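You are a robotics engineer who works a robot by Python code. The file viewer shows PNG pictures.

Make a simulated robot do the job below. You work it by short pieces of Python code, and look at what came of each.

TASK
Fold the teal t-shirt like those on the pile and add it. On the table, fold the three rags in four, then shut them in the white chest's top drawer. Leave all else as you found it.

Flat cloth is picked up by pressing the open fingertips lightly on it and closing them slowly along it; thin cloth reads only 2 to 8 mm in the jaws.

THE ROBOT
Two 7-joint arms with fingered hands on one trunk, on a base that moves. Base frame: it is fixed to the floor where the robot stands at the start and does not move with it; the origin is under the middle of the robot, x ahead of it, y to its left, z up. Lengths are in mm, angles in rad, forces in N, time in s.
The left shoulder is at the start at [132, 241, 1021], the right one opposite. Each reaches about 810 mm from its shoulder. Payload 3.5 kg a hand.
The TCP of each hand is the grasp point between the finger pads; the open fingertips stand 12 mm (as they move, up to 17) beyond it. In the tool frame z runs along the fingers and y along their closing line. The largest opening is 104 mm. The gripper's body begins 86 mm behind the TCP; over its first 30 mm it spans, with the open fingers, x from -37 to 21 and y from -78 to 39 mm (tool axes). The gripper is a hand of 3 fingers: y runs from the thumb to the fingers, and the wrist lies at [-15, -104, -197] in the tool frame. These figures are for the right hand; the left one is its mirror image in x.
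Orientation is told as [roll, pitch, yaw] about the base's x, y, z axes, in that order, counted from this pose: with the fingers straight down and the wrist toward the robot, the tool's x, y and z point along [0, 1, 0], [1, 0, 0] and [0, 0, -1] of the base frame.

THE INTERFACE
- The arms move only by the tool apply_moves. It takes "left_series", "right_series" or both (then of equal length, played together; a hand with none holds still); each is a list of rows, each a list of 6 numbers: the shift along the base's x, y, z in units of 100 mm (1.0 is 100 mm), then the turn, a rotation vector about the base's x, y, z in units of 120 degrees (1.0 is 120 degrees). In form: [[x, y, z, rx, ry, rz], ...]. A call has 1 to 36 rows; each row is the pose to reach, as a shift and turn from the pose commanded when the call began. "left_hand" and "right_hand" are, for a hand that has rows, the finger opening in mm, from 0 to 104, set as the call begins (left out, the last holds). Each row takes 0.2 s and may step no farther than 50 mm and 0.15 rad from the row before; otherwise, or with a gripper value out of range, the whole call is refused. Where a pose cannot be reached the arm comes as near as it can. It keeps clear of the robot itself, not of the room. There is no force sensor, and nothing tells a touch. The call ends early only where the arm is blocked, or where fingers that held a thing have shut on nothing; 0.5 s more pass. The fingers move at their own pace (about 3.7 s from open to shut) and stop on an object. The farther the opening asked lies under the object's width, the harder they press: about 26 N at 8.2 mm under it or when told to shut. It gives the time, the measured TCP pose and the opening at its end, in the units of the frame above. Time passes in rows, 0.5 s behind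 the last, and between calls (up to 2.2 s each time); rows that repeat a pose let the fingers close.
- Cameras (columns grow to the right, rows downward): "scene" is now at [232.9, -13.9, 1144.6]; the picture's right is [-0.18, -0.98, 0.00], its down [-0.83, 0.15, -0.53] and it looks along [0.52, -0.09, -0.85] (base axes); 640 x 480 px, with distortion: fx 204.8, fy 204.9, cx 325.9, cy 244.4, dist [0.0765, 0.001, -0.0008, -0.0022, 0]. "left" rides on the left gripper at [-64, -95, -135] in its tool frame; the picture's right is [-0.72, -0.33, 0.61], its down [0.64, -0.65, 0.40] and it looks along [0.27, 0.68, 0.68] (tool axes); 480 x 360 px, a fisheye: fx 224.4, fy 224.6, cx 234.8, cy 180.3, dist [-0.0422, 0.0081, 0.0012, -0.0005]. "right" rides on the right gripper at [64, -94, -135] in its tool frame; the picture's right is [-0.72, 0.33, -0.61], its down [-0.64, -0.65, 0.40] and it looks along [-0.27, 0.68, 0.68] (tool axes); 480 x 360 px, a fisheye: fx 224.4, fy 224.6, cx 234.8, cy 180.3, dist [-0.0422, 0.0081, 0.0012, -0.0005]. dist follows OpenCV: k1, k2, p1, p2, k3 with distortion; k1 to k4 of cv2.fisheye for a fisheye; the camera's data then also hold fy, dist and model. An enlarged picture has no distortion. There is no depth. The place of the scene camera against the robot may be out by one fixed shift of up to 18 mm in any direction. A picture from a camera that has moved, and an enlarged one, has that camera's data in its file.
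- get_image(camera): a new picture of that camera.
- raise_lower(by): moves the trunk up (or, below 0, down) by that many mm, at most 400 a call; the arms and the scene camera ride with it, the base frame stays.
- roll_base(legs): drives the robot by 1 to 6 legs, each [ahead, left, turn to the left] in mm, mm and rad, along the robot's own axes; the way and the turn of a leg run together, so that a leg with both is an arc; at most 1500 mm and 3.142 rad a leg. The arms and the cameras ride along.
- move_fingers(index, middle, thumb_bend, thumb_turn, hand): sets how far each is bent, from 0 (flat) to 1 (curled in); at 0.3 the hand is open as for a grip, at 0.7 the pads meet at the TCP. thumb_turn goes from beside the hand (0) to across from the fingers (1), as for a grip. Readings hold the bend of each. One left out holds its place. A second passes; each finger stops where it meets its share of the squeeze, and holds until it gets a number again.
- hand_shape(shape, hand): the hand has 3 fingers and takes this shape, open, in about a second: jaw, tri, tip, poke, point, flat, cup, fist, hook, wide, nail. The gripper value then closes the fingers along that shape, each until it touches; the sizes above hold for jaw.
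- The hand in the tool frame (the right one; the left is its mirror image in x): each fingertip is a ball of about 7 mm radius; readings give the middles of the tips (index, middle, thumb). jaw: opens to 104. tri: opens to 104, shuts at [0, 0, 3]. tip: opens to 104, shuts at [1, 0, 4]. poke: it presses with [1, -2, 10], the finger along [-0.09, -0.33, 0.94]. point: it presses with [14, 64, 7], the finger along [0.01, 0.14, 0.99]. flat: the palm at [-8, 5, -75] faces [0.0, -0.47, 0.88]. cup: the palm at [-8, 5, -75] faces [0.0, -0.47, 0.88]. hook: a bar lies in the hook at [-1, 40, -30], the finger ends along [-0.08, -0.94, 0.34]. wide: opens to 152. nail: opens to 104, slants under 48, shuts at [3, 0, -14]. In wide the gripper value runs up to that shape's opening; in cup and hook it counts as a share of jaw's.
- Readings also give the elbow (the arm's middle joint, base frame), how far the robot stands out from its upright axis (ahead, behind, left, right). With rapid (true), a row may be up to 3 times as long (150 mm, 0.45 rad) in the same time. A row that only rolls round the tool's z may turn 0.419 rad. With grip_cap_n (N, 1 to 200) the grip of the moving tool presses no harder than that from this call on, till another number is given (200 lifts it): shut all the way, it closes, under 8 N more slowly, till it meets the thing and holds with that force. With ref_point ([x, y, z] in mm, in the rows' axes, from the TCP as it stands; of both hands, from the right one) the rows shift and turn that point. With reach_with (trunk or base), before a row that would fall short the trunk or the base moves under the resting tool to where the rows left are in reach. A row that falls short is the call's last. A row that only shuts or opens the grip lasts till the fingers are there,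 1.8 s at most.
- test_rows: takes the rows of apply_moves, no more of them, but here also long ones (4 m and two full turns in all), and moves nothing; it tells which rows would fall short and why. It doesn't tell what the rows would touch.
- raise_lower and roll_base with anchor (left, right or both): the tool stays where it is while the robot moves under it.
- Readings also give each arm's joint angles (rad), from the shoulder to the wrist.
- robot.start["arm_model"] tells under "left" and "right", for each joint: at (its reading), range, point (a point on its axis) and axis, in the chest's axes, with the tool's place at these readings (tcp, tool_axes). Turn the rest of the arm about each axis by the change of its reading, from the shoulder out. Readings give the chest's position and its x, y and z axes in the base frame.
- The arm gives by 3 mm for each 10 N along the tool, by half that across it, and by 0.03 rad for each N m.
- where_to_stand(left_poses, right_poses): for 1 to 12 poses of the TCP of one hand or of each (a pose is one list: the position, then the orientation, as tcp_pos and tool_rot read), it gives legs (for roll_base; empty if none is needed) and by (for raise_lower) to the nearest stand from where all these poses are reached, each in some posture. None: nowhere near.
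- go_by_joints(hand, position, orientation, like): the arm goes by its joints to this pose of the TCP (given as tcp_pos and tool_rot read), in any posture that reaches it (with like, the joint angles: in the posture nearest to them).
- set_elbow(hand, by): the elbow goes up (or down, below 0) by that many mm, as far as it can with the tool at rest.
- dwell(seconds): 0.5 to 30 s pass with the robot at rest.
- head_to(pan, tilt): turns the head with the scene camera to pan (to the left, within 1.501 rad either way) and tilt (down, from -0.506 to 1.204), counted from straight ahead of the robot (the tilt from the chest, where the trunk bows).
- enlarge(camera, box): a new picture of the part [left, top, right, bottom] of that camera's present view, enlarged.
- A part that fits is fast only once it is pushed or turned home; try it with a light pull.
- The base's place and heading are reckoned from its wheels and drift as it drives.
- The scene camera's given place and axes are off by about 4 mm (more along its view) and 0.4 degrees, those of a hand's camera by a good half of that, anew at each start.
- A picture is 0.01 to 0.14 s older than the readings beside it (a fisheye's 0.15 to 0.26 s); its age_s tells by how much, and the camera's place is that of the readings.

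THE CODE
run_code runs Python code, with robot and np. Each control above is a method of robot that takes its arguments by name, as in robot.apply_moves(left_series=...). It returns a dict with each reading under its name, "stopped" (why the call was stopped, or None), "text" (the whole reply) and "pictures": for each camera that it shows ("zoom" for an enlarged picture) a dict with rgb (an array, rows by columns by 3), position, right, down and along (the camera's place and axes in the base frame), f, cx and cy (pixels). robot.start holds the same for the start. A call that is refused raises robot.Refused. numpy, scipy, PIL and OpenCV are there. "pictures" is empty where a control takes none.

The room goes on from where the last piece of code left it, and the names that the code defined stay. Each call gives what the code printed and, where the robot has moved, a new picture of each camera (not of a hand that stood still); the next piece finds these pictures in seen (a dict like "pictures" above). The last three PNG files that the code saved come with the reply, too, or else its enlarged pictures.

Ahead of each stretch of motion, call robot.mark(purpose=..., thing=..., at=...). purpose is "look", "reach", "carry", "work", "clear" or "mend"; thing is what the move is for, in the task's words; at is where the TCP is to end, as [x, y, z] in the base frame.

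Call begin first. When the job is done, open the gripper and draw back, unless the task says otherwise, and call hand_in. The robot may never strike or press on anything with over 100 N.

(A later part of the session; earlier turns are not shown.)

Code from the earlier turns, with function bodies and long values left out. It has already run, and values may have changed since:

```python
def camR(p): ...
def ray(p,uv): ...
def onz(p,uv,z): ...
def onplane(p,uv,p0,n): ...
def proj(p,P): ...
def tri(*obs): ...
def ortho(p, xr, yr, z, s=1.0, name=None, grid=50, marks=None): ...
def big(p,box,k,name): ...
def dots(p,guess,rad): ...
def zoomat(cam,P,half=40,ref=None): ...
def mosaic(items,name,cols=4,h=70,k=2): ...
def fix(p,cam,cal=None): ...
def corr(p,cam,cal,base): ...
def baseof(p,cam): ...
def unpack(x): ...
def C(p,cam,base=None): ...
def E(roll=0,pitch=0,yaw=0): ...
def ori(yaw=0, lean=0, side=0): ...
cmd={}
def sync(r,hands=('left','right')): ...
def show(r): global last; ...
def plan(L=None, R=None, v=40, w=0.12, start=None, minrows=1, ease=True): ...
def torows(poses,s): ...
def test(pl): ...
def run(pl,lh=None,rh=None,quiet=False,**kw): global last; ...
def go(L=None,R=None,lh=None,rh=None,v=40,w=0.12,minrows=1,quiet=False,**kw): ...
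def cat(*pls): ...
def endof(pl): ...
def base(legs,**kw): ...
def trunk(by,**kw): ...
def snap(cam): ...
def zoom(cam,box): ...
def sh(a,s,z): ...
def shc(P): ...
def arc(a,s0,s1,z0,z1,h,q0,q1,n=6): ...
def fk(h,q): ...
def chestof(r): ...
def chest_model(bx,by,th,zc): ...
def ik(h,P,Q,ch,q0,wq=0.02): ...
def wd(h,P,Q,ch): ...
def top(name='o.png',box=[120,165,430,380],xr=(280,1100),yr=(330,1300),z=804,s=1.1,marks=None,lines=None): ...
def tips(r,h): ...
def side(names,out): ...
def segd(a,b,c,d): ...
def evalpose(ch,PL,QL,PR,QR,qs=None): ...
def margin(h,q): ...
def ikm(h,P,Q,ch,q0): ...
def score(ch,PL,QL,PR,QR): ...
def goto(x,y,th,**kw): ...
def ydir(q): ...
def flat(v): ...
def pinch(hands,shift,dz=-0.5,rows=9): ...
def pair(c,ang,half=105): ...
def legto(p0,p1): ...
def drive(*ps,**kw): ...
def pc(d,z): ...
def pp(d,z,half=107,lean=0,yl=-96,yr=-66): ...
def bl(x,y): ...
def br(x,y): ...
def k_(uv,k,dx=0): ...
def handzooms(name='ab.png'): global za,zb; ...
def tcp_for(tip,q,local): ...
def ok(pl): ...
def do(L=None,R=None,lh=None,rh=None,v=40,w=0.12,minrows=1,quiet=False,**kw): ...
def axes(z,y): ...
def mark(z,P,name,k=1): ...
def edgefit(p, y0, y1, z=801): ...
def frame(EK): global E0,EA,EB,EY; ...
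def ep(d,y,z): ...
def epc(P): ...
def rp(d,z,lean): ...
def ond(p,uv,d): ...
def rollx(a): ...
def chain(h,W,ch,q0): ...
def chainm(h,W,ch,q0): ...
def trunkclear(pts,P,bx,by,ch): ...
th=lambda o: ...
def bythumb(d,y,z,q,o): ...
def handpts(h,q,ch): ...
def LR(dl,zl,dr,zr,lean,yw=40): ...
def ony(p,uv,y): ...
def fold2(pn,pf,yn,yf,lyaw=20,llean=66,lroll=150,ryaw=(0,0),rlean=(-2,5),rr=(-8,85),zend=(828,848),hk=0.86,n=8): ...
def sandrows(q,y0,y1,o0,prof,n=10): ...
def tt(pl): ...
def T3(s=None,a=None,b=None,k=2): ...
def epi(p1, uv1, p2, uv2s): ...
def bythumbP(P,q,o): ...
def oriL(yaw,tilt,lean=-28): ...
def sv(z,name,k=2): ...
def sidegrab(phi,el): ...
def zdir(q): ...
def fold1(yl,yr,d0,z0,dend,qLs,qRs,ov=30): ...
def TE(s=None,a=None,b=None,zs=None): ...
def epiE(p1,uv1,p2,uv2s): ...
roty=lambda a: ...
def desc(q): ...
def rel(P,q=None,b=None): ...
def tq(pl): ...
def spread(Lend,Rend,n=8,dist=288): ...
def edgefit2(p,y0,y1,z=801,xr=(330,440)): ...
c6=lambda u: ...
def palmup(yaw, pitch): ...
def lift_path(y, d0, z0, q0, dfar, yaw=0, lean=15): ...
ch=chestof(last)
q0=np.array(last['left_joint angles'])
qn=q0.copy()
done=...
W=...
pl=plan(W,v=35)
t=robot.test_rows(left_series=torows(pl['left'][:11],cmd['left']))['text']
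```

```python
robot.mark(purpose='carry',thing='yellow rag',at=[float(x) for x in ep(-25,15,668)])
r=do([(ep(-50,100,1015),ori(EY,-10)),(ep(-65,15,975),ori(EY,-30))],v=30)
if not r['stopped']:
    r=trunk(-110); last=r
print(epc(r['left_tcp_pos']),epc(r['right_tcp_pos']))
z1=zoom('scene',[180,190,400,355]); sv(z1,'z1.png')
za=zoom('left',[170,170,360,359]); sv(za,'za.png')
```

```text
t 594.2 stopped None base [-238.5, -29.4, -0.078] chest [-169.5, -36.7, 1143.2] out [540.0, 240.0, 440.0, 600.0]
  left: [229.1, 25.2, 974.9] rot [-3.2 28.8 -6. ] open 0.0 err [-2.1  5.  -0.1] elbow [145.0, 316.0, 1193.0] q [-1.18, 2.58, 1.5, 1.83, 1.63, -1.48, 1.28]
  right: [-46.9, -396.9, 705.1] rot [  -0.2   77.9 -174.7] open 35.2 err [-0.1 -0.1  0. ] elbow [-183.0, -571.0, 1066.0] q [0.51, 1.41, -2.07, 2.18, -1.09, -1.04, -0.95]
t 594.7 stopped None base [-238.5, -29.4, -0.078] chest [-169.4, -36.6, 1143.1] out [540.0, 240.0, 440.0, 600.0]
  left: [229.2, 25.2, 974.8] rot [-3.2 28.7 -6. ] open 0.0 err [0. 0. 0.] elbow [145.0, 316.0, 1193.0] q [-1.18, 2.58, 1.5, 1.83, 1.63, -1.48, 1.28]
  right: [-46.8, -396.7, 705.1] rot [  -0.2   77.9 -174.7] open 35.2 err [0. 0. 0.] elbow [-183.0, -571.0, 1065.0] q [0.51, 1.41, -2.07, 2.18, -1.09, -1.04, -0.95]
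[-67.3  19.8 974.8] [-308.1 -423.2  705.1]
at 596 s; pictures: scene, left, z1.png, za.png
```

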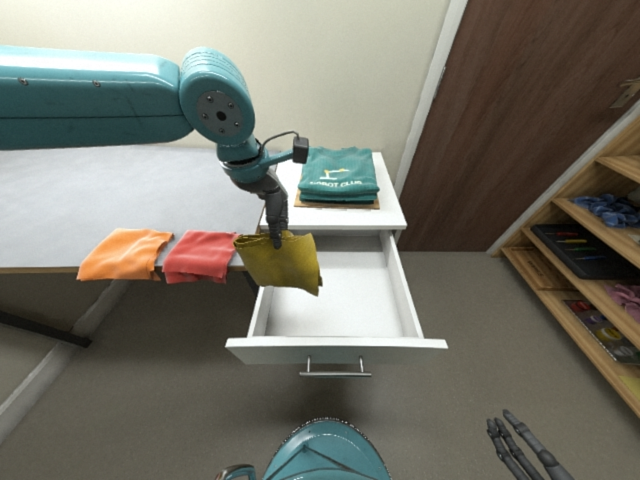

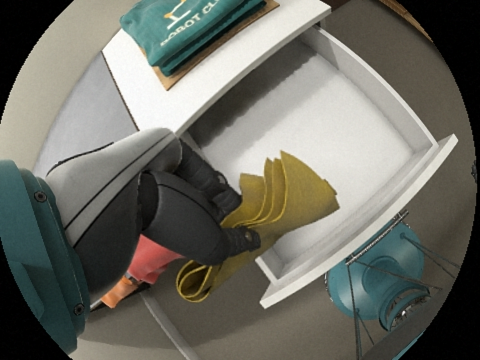

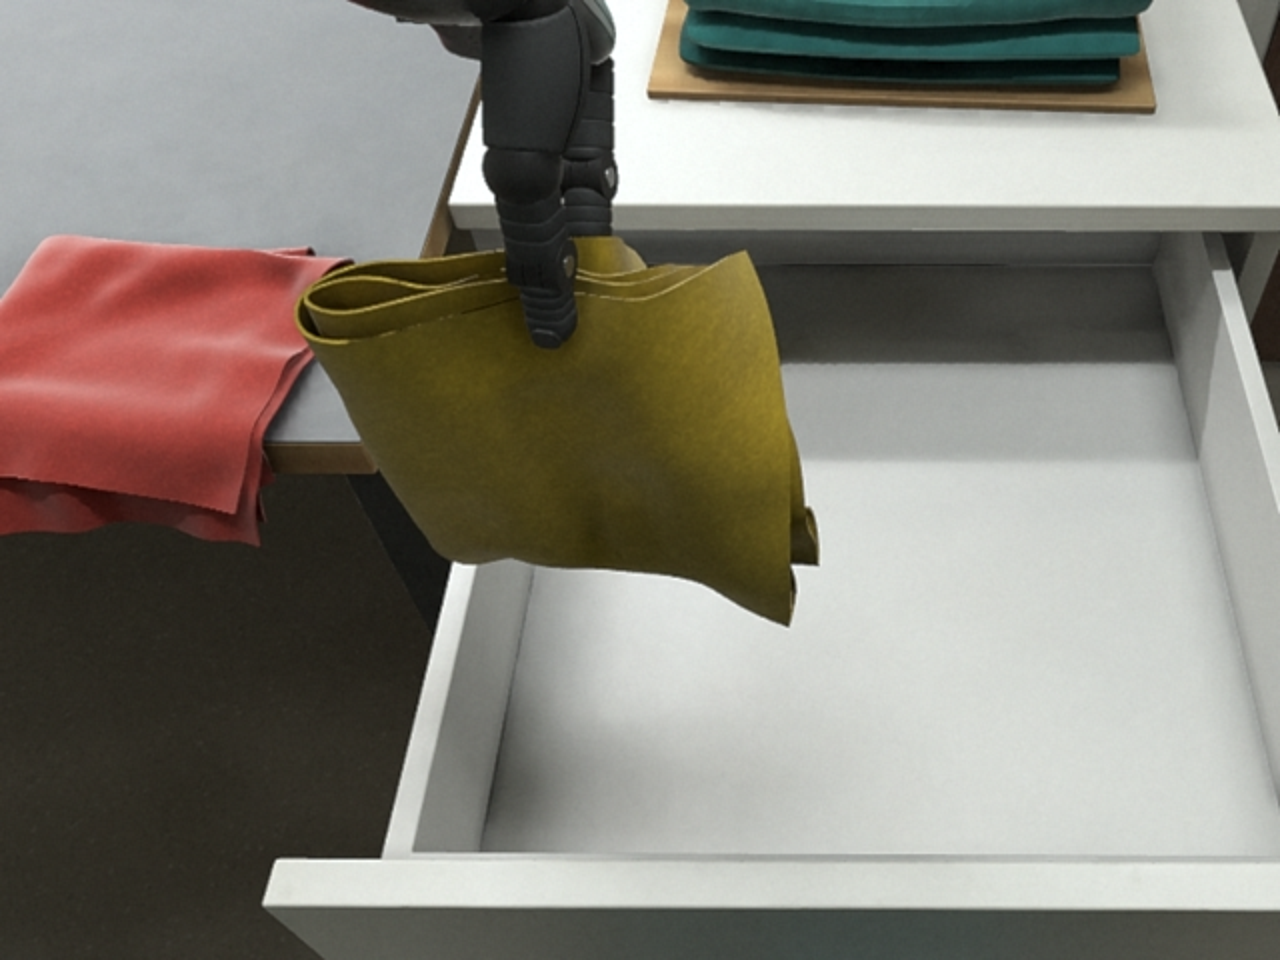

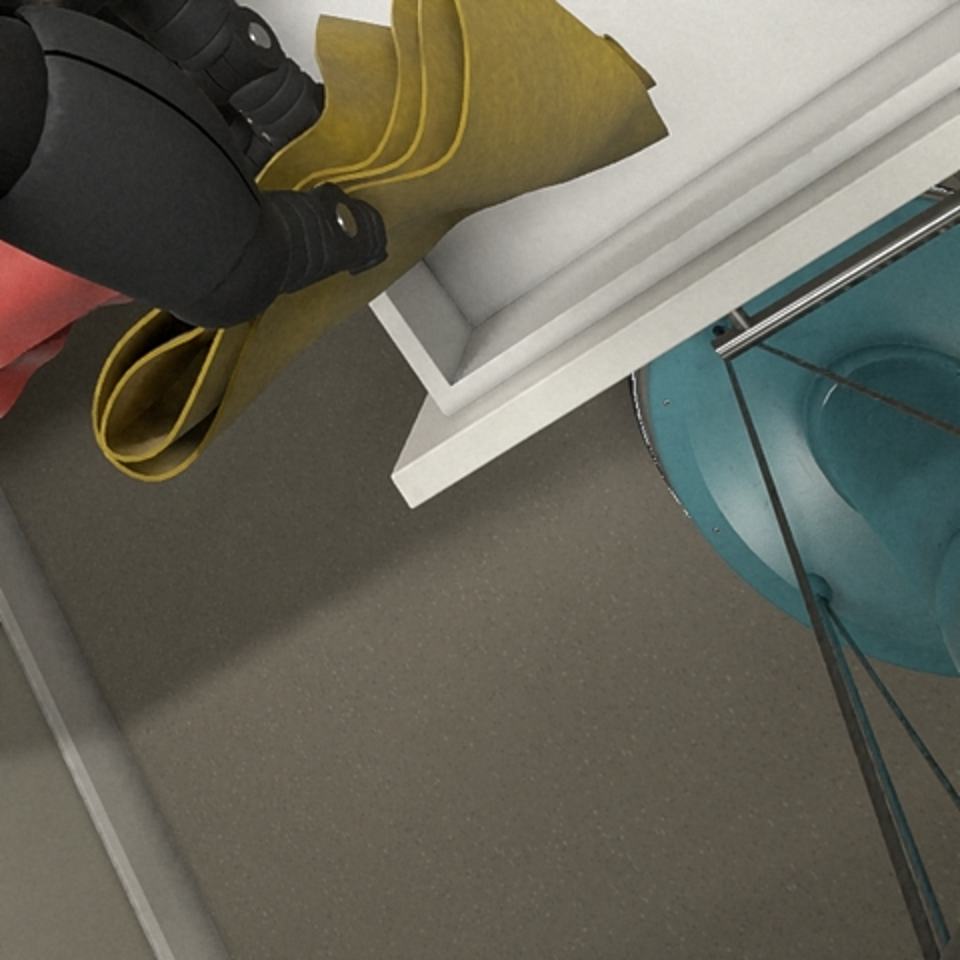

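```python
ch=chestof(last)
for P in [(-60,380,1030),(-70,400,1020),(-80,360,1020)]:
    o=chainm('left',plan([(ep(-50,150,1010),ori(EY,-10)),(ep(*P),ori(EY,5))],v=40)['left'],ch,last['left_joint angles']); print(P,o[-1][0].round(2),o[-1][2][3].round())
robot.mark(purpose='mend',thing='yellow rag',at=[float(x) for x in ep(-70,400,1020)])
pl=plan([(ep(-52,150,1010),ori(EY,-10)),(ep(-70,400,1020),ori(EY,5))],v=40); tt(pl)
r=run(pl)
```

```text
(-60, 380, 1030) [-0.3  1.4  0.9  2.   1.4 -1.2  0.4] [ -98.  502. 1117.]
(-70, 400, 1020) [-0.3  1.4  0.9  2.   1.4 -1.3  0.3] [-109.  501. 1096.]
(-80, 360, 1020) [-0.3  1.4  0.8  2.2  1.3 -1.3  0.5] [-107.  500. 1095.]
10 every row is in reach left 
t 598.7 stopped None base [-238.5, -29.4, -0.078] chest [-169.3, -36.6, 1142.9] out [500.0, 240.0, 600.0, 600.0]
  left: [257.6, 403.8, 1020.6] rot [ 0.  -4.7 -4.8] open 0.0 err [ 0.1 -0.6  0.6] elbow [-115.0, 503.0, 1118.0] q [-0.69, 1.41, 1.2, 2.01, 1.4, -1.2, 0.31]
  right: [-46.8, -396.6, 705.2] rot [  -0.2   77.9 -174.7] open 35.2 err [0.  0.1 0.1] elbow [-183.0, -571.0, 1065.0] q [0.51, 1.41, -2.07, 2.19, -1.09, -1.04, -0.95]
at 599 s; pictures: scene, left
```

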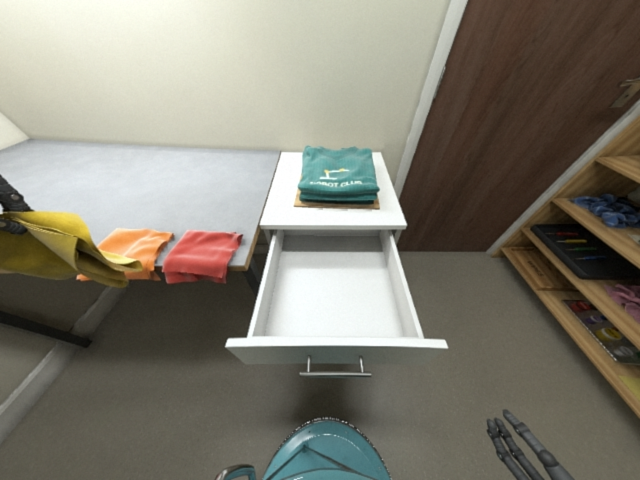

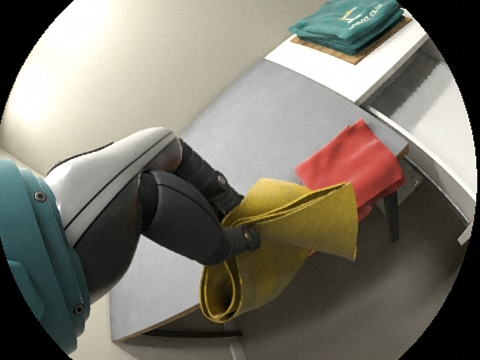

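```python
r=robot.set_elbow(hand='left',by=-130); sync(r); show(r); last=r
pl=plan([(ep(-55,150,1000),ori(EY,-5)),(ep(-70,15,960),ori(EY,-16))],v=36); tt(pl)
o=chainm('left',pl['left'][::2]+[pl['left'][-1]],chestof(last),last['left_joint angles']); print([x[0][:3].round(1).tolist() for x in o],[float(round(x[1],2)) for x in o])
za=zoom('left',[185,160,375,350]); sv(za,'za.png')
```

```text
t 602.5 stopped None base [-238.4, -29.4, -0.078] chest [-169.0, -36.7, 1143.0] out [500.0, 240.0, 570.0, 600.0]
  left: [258.2, 403.6, 1020.1] rot [ 0.1 -4.8 -4.9] open 0.0 err [0. 0. 0.] elbow [-41.0, 452.0, 995.0] q [0.47, 0.98, 0.48, 2.01, 1.07, -1.76, 0.12]
  right: [-46.5, -396.6, 705.3] rot [  -0.2   77.9 -174.7] open 35.2 err [0. 0. 0.] elbow [-183.0, -571.0, 1066.0] q [0.51, 1.41, -2.07, 2.19, -1.09, -1.04, -0.95]
11 every row is in reach left 
[[0.3, 1.2, 0.4], [0.8, 1.3, -0.2], [1.5, 1.3, -1.0], [1.9, 1.0, -1.4], [1.9, 0.8, -1.6], [1.9, 0.6, -1.6], [1.9, 0.6, -1.6]] [0.42, 0.31, 0.26, 0.27, 0.36, 0.47, 0.47]
at 603 s; pictures: scene, za.png
```

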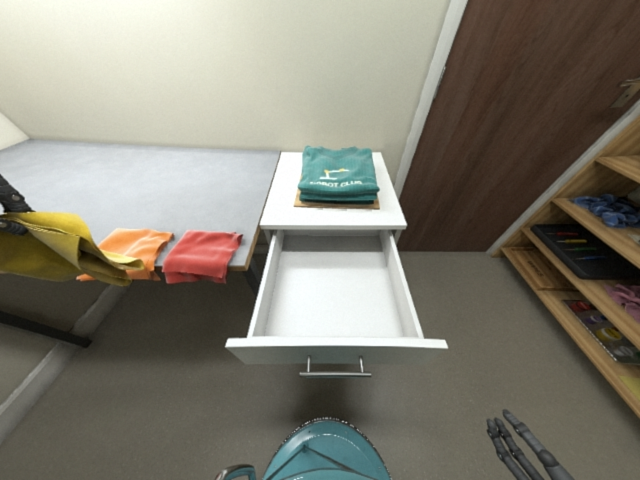

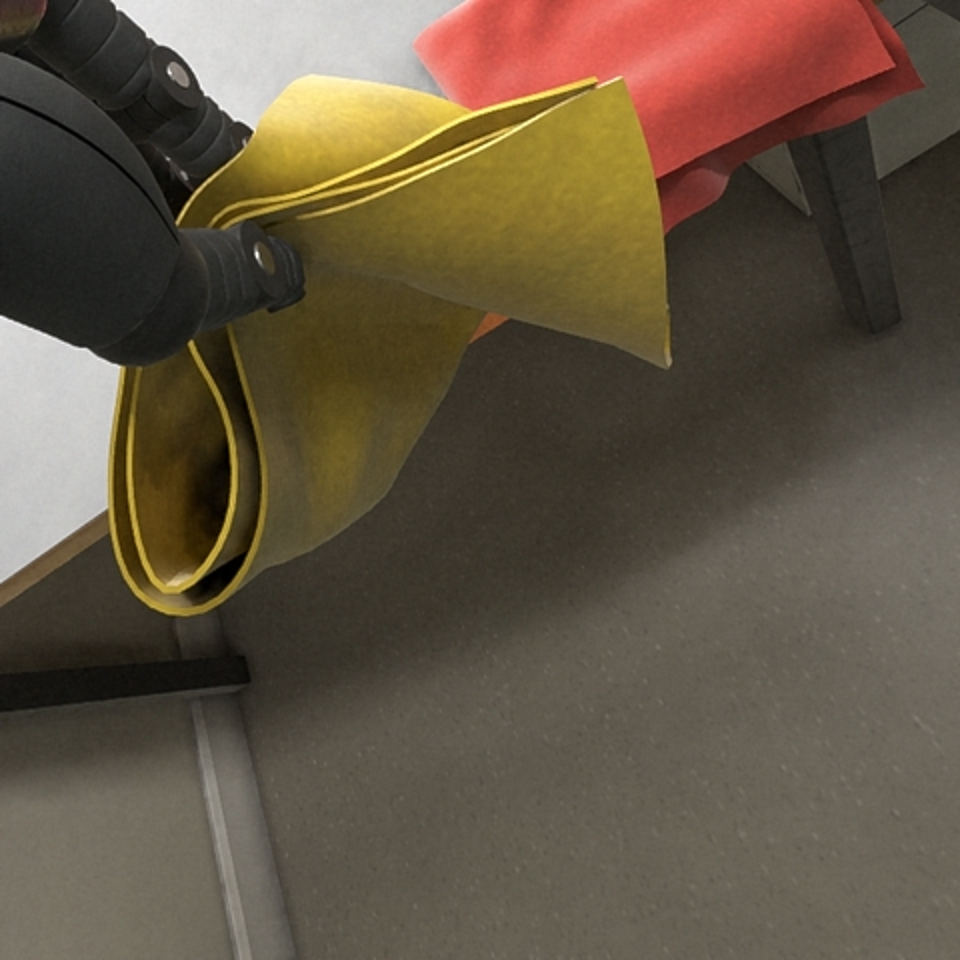

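```python
robot.mark(purpose='carry',thing='yellow rag',at=[float(x) for x in ep(-25,15,668)])
pl=plan([(ep(0,290,1005),ori(EY,3)),(ep(-20,130,990),ori(EY,-5)),(ep(-70,10,960),ori(EY,-12))],v=36); assert tt(pl)
r=run(pl)
if not r['stopped'] and r['left_joint angles'][0]>0.5:
    r=trunk(-110); last=r
print(epc(r['left_tcp_pos']),epc(r['right_tcp_pos']))
z1=zoom('scene',[170,170,410,350]); sv(z1,'z1.png')
za=zoom('left',[160,130,380,350]); sv(za,'za.png')
```

```text
12 every row is in reach left 
t 606.1 stopped None base [-238.5, -29.3, -0.078] chest [-169.4, -36.5, 1142.9] out [520.0, 240.0, 430.0, 600.0]
  left: [225.5, 15.8, 960.2] rot [-0.2 11.5 -4.5] open 0.0 err [-0.3  0.1  0.2] elbow [152.0, 307.0, 1103.0] q [1.59, 0.52, -1.27, 2.1, 1.1, -1.8, 1.44]
  right: [-46.8, -396.4, 705.3] rot [  -0.2   77.9 -174.7] open 35.2 err [-0.3  0.2  0. ] elbow [-183.0, -571.0, 1065.0] q [0.51, 1.41, -2.07, 2.19, -1.09, -1.04, -0.95]
t 608.1 stopped None base [-238.6, -29.4, -0.078] chest [-125.8, -40.2, 1032.9] out [520.0, 240.0, 420.0, 600.0]
  left: [225.1, 15.7, 851.0] rot [-0.2 11.8 -4.5] open 0.0 err [0. 0. 0.] elbow [191.0, 290.0, 950.0] q [1.56, 0.47, -1.09, 2.25, 1.06, -2.01, 1.5]
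  right: [-47.1, -396.4, 595.7] rot [  -0.3   78.  -174.9] open 35.2 err [0. 0. 0.] elbow [-175.0, -571.0, 954.0] q [-0.06, 1.41, -1.48, 2.16, -1.24, -1.06, -0.94]
[-70.7  10.  851. ] [-308.4 -422.9  595.7]
at 609 s; pictures: scene, right, left, z1.png, za.png
```

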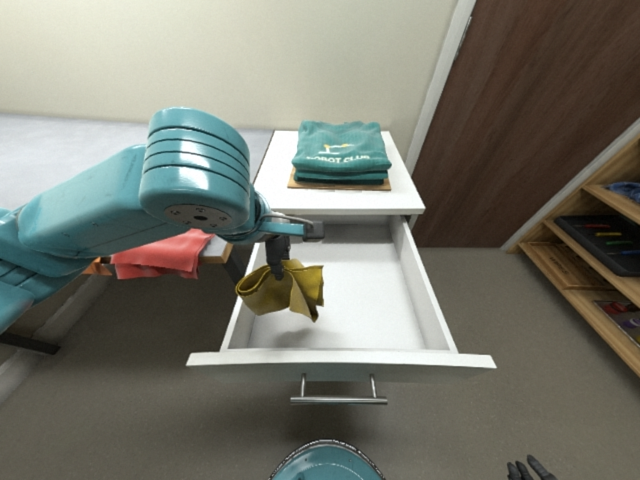

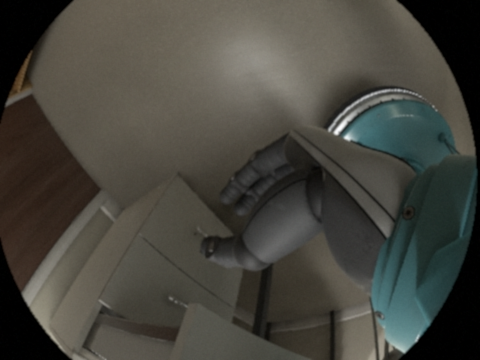

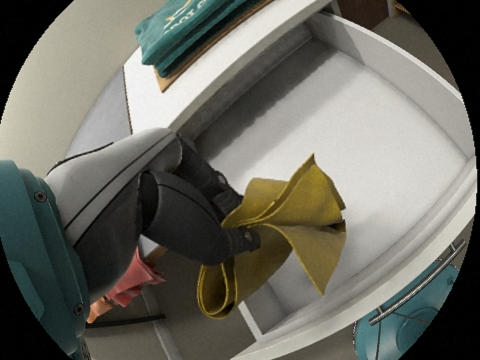

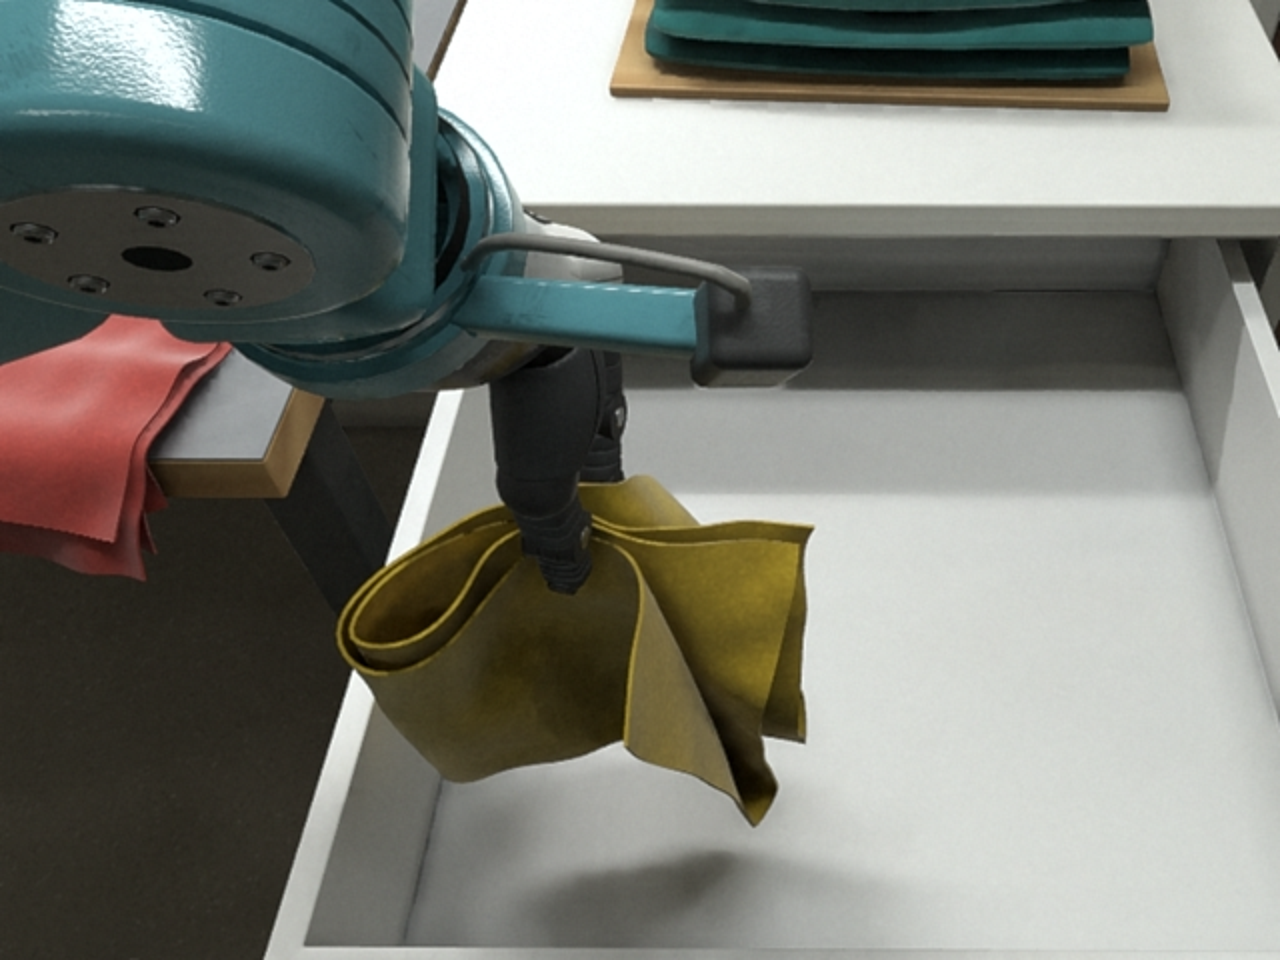

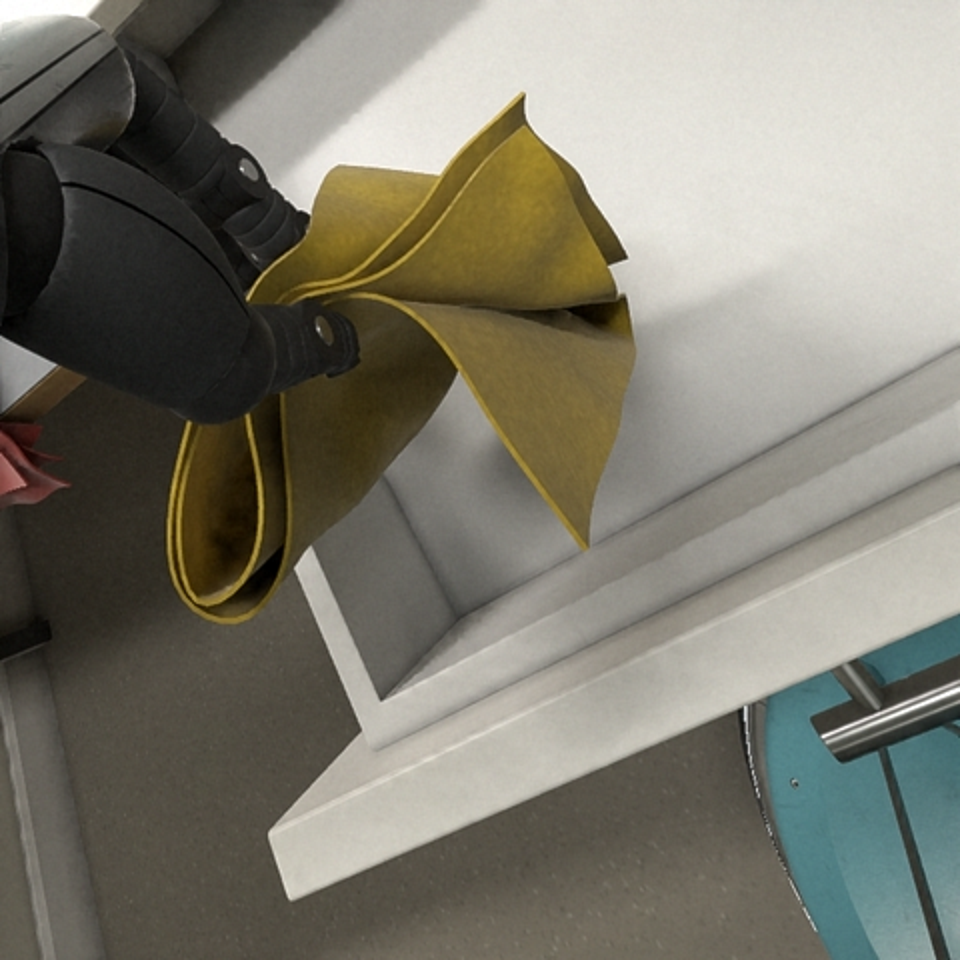

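```python
for n,s_,a_ in [('L1 corner',(625,742),(586,548)),('bottom R',(757,825),(634,345)),('bottom R outer',(805,741),(627,260)),('L3 corner',(815,527),(523,94))]:
    print(n,end=' '); P=TE(s=s_,a=a_)
robot.mark(purpose='mend',thing='yellow rag',at=[float(x) for x in ep(55,12,855)])
pl=plan([(ep(55,12,855),ori(EY,48))],v=30,w=0.14); assert tt(pl)
r=run(pl)
z1=zoom('scene',[200,170,400,320]); sv(z1,'z1.png')
za=zoom('left',[160,130,380,350]); sv(za,'za.png')
```

```text
L1 corner [-147.7  -16.7  863. ] [0.8 0.8]
bottom R [-114.8  -43.2  712.7] [1.3 1.3]
bottom R outer [-91.6 -62.1 738.3] [1.6 1.6]
L3 corner [-57.5 -67.1 835.8] [0.9 0.9]
8 every row is in reach left 
t 611.0 stopped None base [-238.5, -29.4, -0.078] chest [-125.2, -40.2, 1032.8] out [600.0, 240.0, 440.0, 600.0]
  left: [351.4, 7.8, 854.2] rot [  0.2 -47.9  -4.5] open 0.0 err [ 0.9  0.3 -0.8] elbow [178.0, 315.0, 937.0] q [1.56, 0.57, -1.71, 2.27, -0.31, -1.73, 1.64]
  right: [-46.5, -396.4, 595.3] rot [  -0.3   77.9 -174.8] open 35.2 err [ 0.6  0.  -0.4] elbow [-175.0, -571.0, 954.0] q [-0.06, 1.41, -1.48, 2.16, -1.24, -1.06, -0.94]
at 612 s; pictures: scene, left, z1.png, za.png
```

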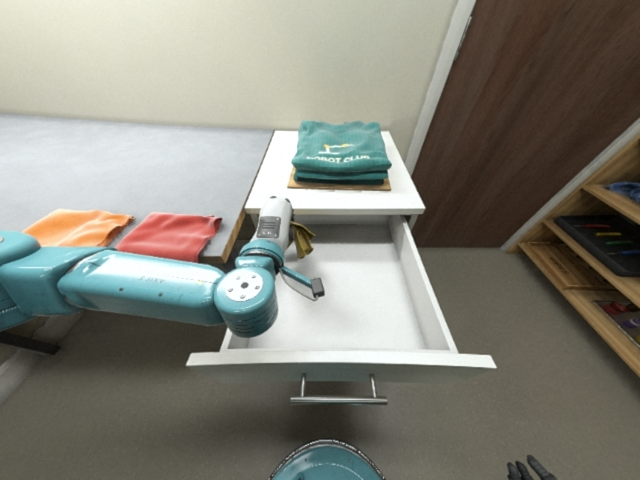

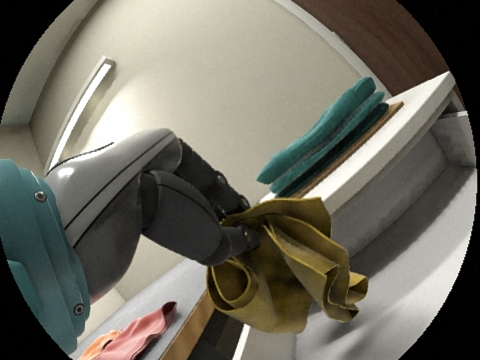

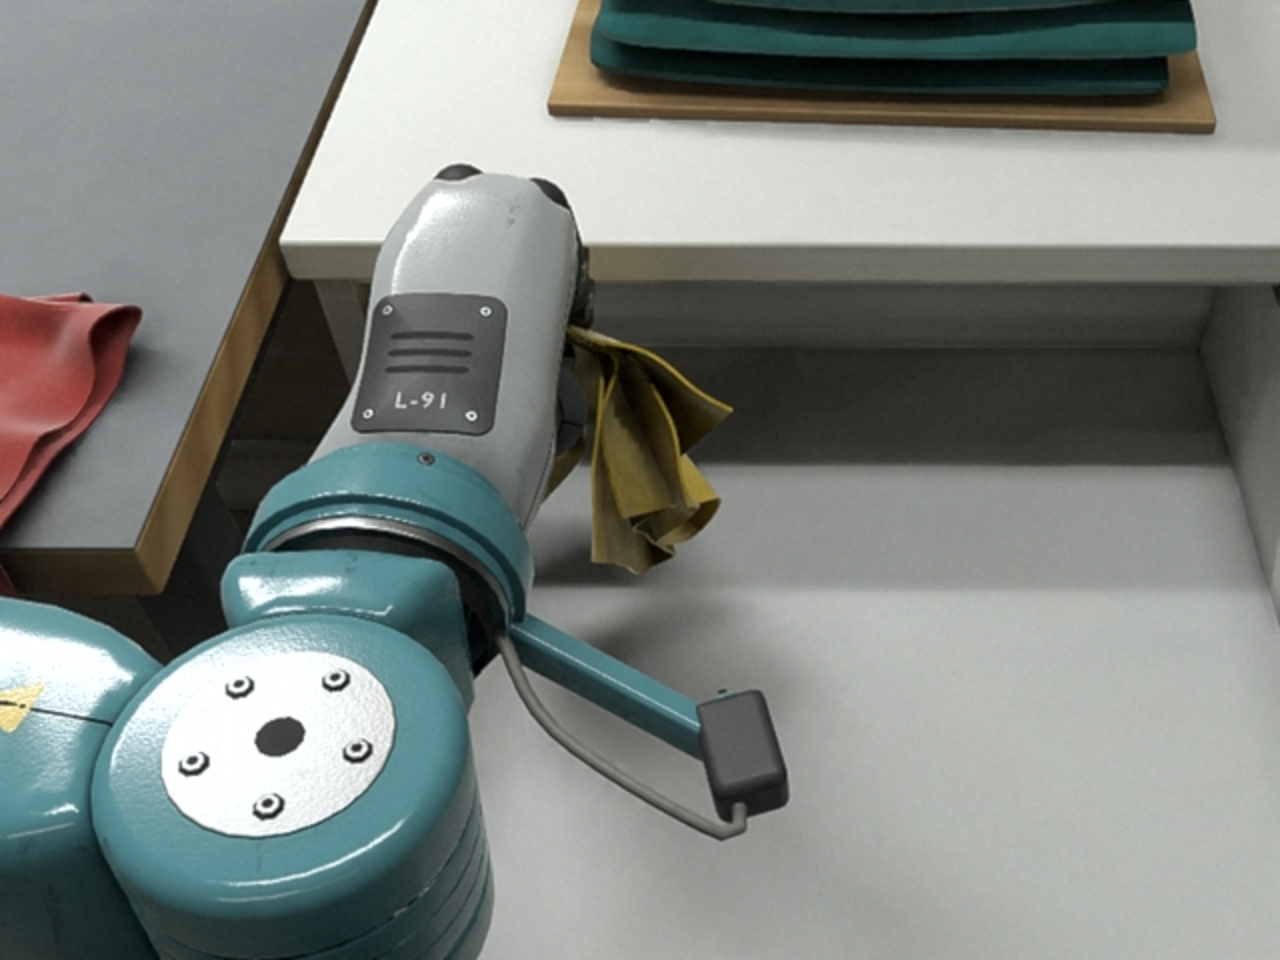

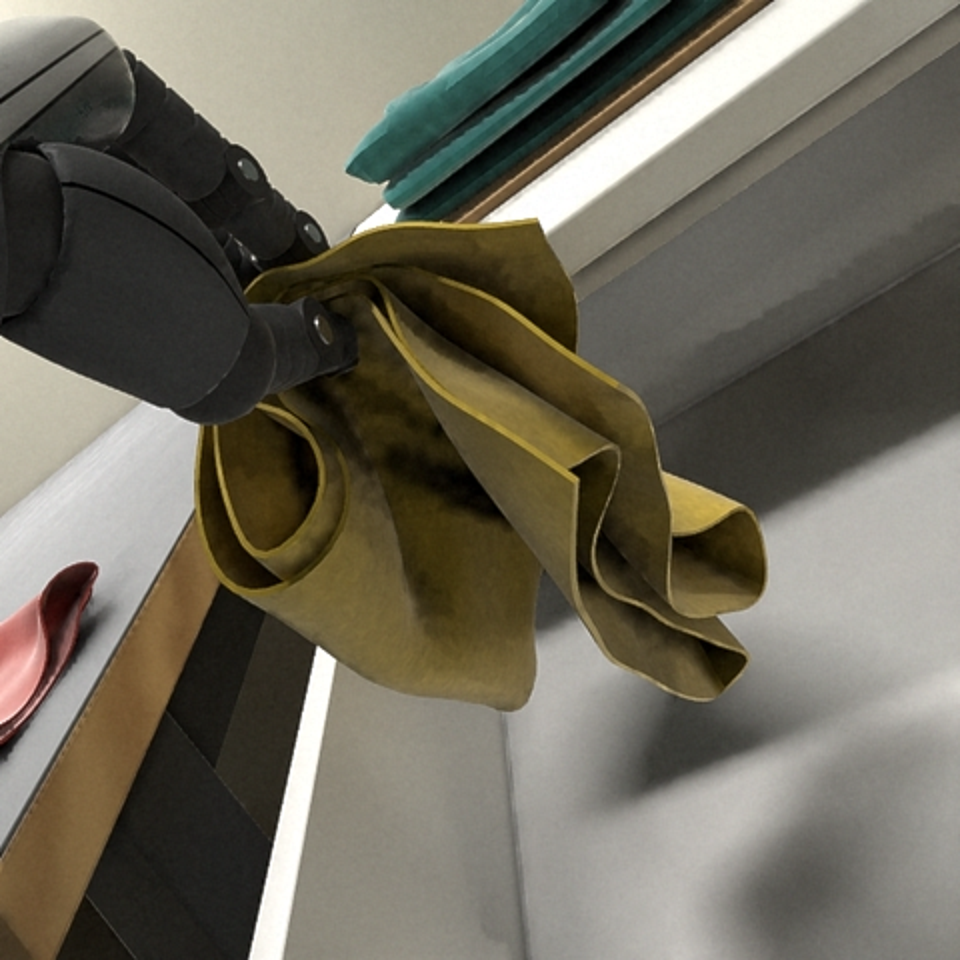

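```python
robot.mark(purpose='carry',thing='yellow rag',at=[float(x) for x in ep(70,12,670)])
pl=plan([(ep(-10,12,835),ori(EY,20)),(ep(-55,12,808),ori(EY,0))],v=22,w=0.1); assert tt(pl)
r=run(pl)
z1=zoom('scene',[200,210,390,352]); sv(z1,'z1.png')
za=zoom('left',[160,130,380,350]); sv(za,'za.png')
```

```text
9 every row is in reach left 
t 614.3 stopped None base [-238.5, -29.4, -0.078] chest [-125.6, -40.2, 1033.5] out [520.0, 240.0, 440.0, 600.0]
  left: [240.8, 15.8, 807.5] rot [-0.1  0.  -4.7] open 0.0 err [-0.1 -0.6 -0.5] elbow [185.0, 311.0, 956.0] q [1.6, 0.56, -1.39, 2.35, 0.76, -1.84, 1.61]
  right: [-46.6, -396.4, 595.2] rot [  -0.3   77.9 -174.9] open 35.2 err [ 0.5  0.  -0.5] elbow [-175.0, -571.0, 954.0] q [-0.06, 1.41, -1.48, 2.16, -1.24, -1.06, -0.94]
at 615 s; pictures: scene, left, z1.png, za.png
```

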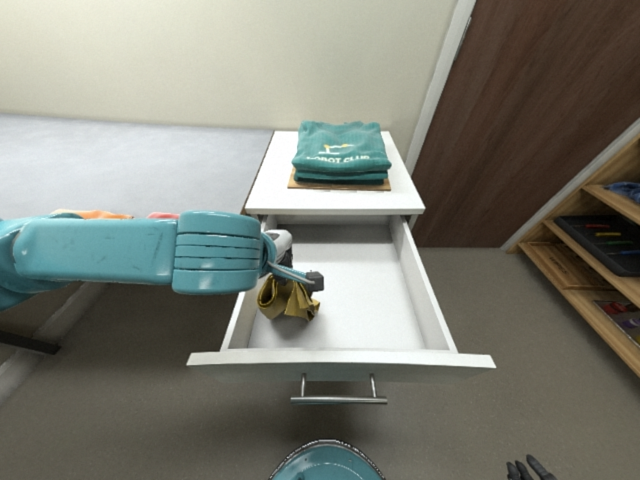

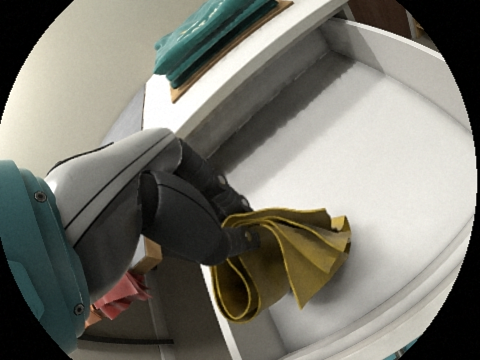

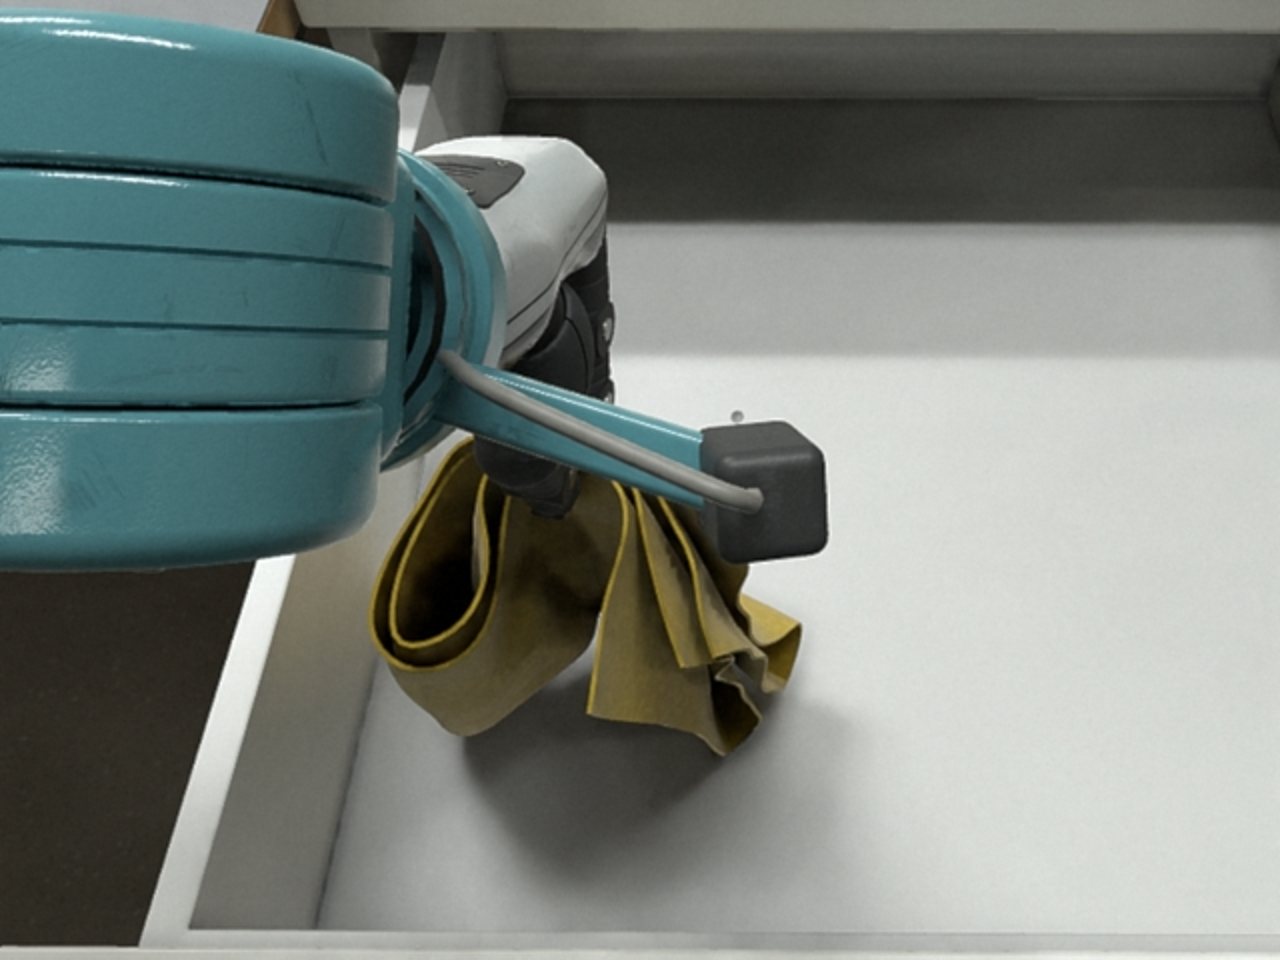

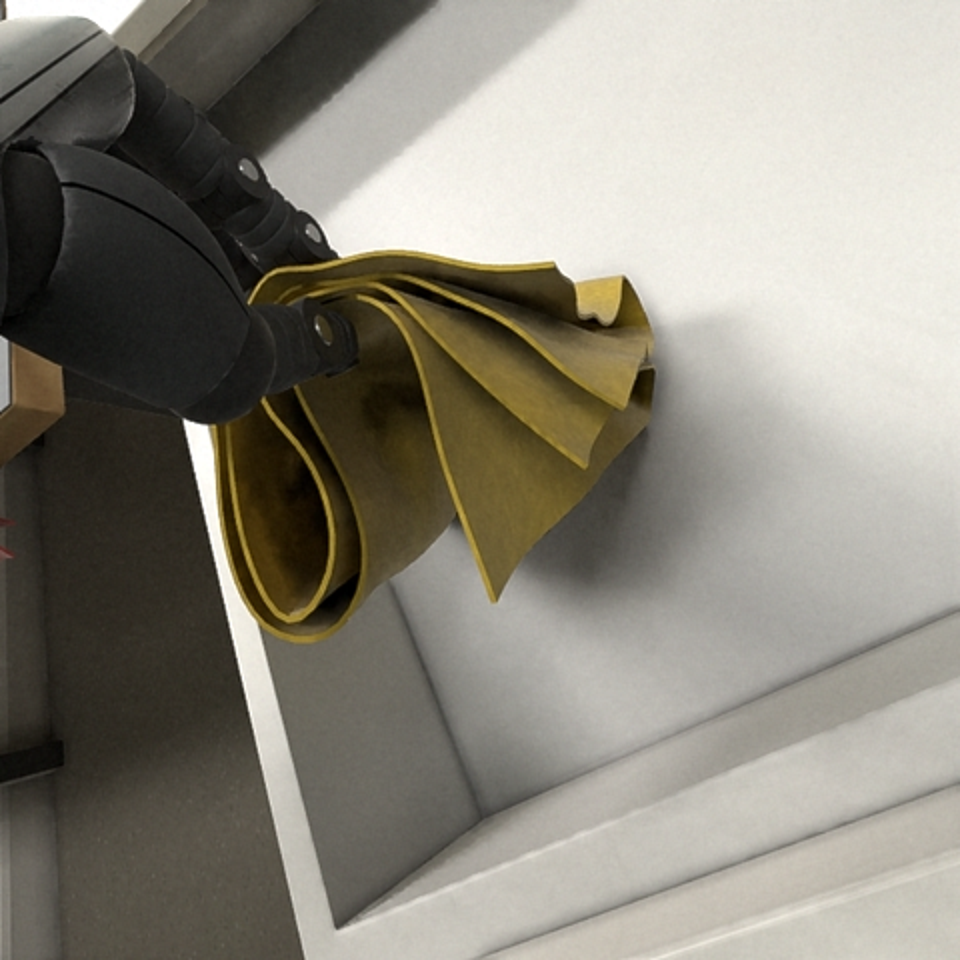

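```python
pl=plan([(ep(-48,12,788),ori(EY,-2)),(ep(-27,12,762),ori(EY,-6)),(ep(5,12,730),ori(EY,-12))],v=13,w=0.1); assert tt(pl)
r=run(pl)
z1=zoom('scene',[200,210,390,352]); sv(z1,'z1.png')
za=zoom('left',[150,110,400,359]); sv(za,'za.png')
```

```text
8 every row is in reach left 
t 618.8 stopped None base [-238.5, -29.4, -0.078] chest [-125.7, -40.1, 1033.4] out [590.0, 240.0, 430.0, 600.0]
  left: [301.3, 11.6, 729.6] rot [ 0.3 12.2 -4.6] open 0.0 err [ 0.6  0.  -0.4] elbow [181.0, 303.0, 933.0] q [1.52, 0.52, -1.42, 1.93, 0.84, -1.56, 1.35]
  right: [-46.6, -396.4, 595.3] rot [  -0.3   77.9 -174.9] open 35.2 err [ 0.5  0.  -0.4] elbow [-175.0, -571.0, 954.0] q [-0.06, 1.41, -1.48, 2.16, -1.24, -1.06, -0.94]
at 620 s; pictures: scene, left, z1.png, za.png
```

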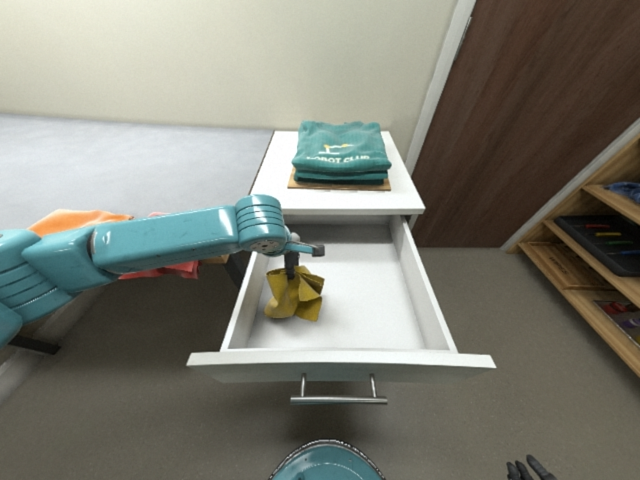

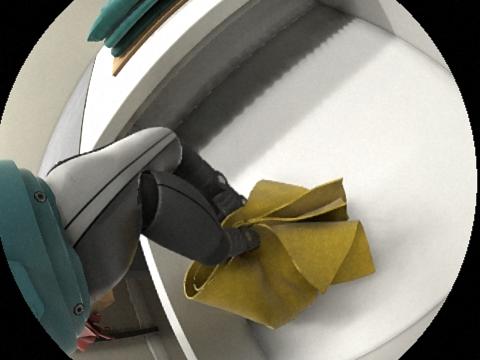

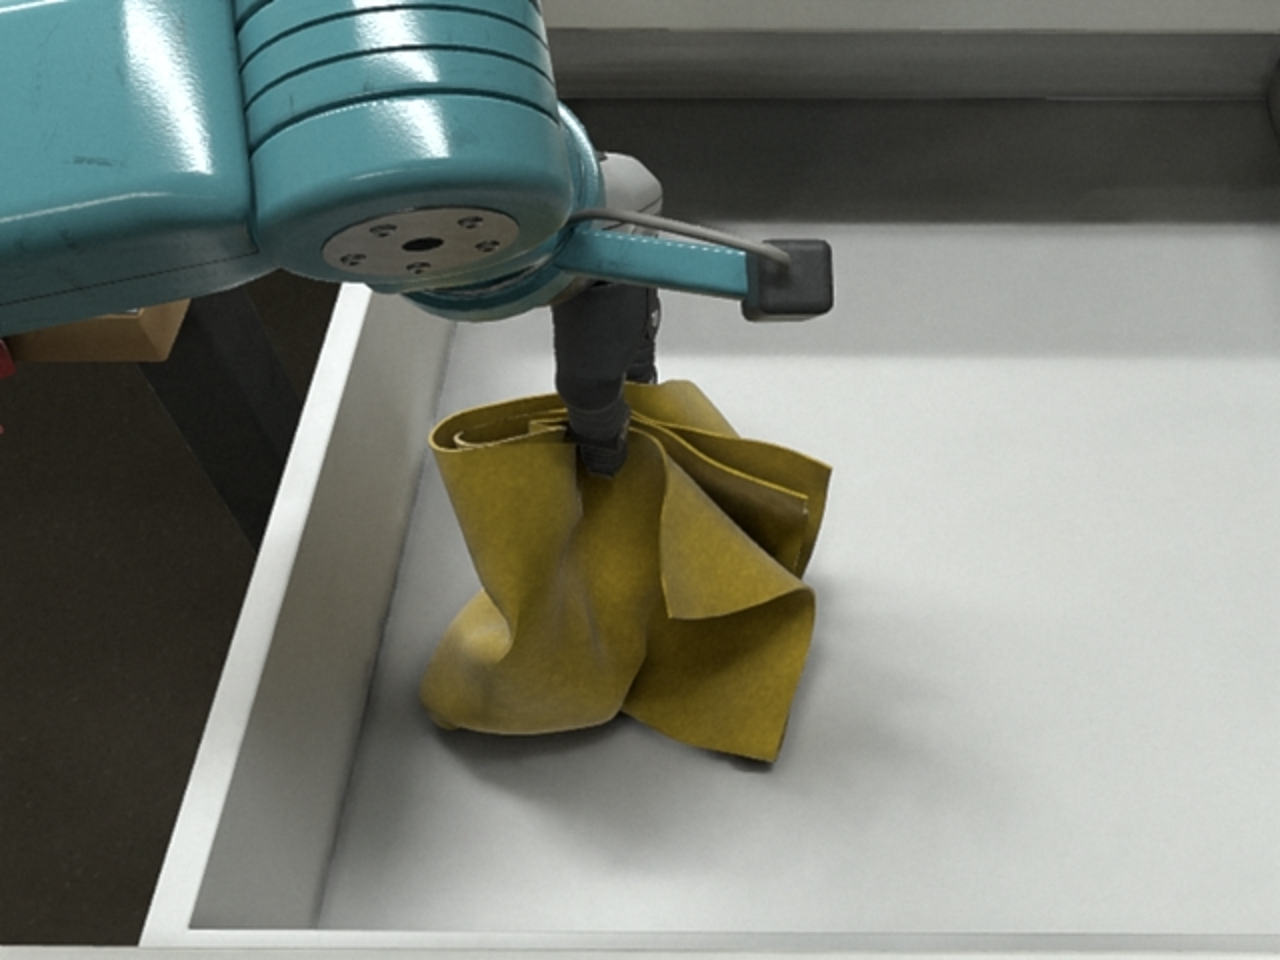

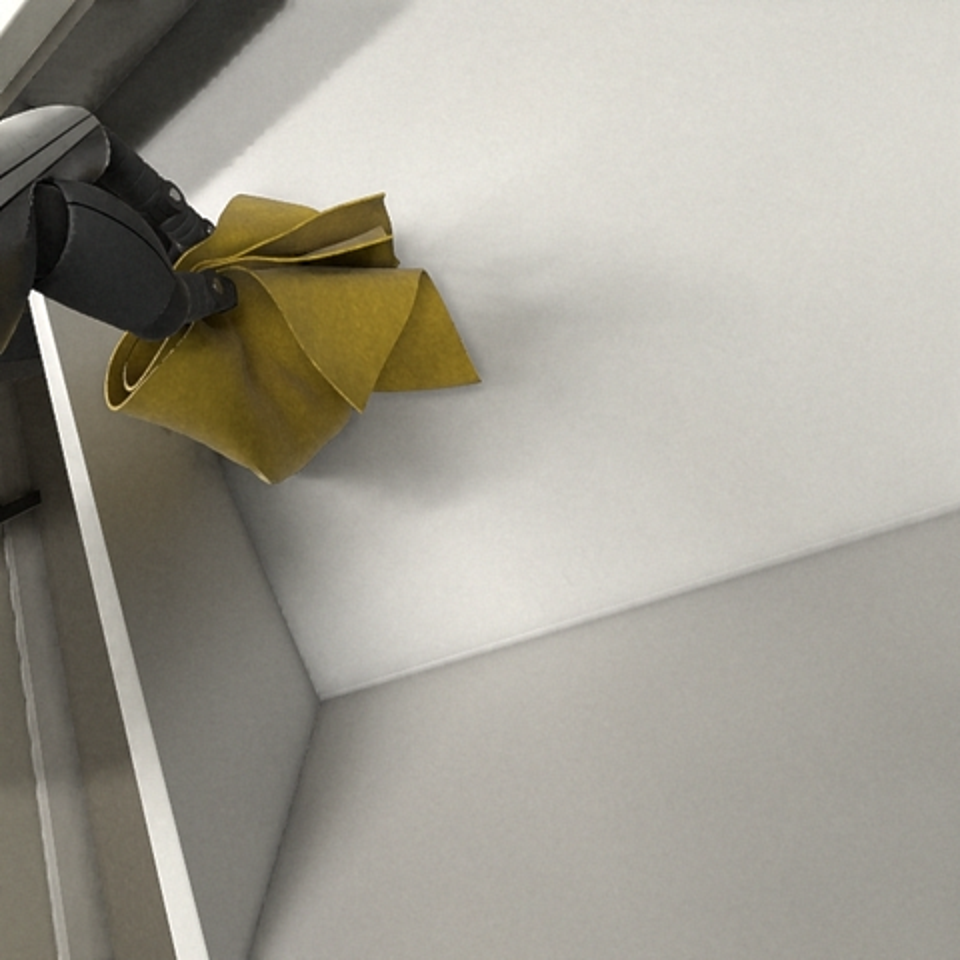

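```python
robot.mark(purpose='mend',thing='yellow rag',at=[float(x) for x in ep(40,12,850)])
pl=plan([(ep(12,12,800),ori(EY,10)),(ep(40,12,850),ori(EY,48))],v=28,w=0.14); assert tt(pl)
r=run(pl)
za=zoom('left',[160,130,380,350]); sv(za,'za.png')
```

```text
8 every row is in reach left 
t 621.8 stopped None base [-238.5, -29.4, -0.078] chest [-125.6, -40.1, 1033.3] out [580.0, 240.0, 440.0, 600.0]
  left: [336.1, 8.8, 849.1] rot [  0.3 -48.1  -4.8] open 0.0 err [ 0.5  0.1 -0.9] elbow [180.0, 312.0, 941.0] q [1.58, 0.56, -1.78, 2.3, -0.33, -1.79, 1.68]
  right: [-46.6, -396.4, 595.2] rot [  -0.3   77.9 -174.9] open 35.2 err [ 0.5  0.  -0.5] elbow [-175.0, -571.0, 954.0] q [-0.06, 1.41, -1.48, 2.16, -1.24, -1.06, -0.94]
at 622 s; pictures: scene, left, za.png
```

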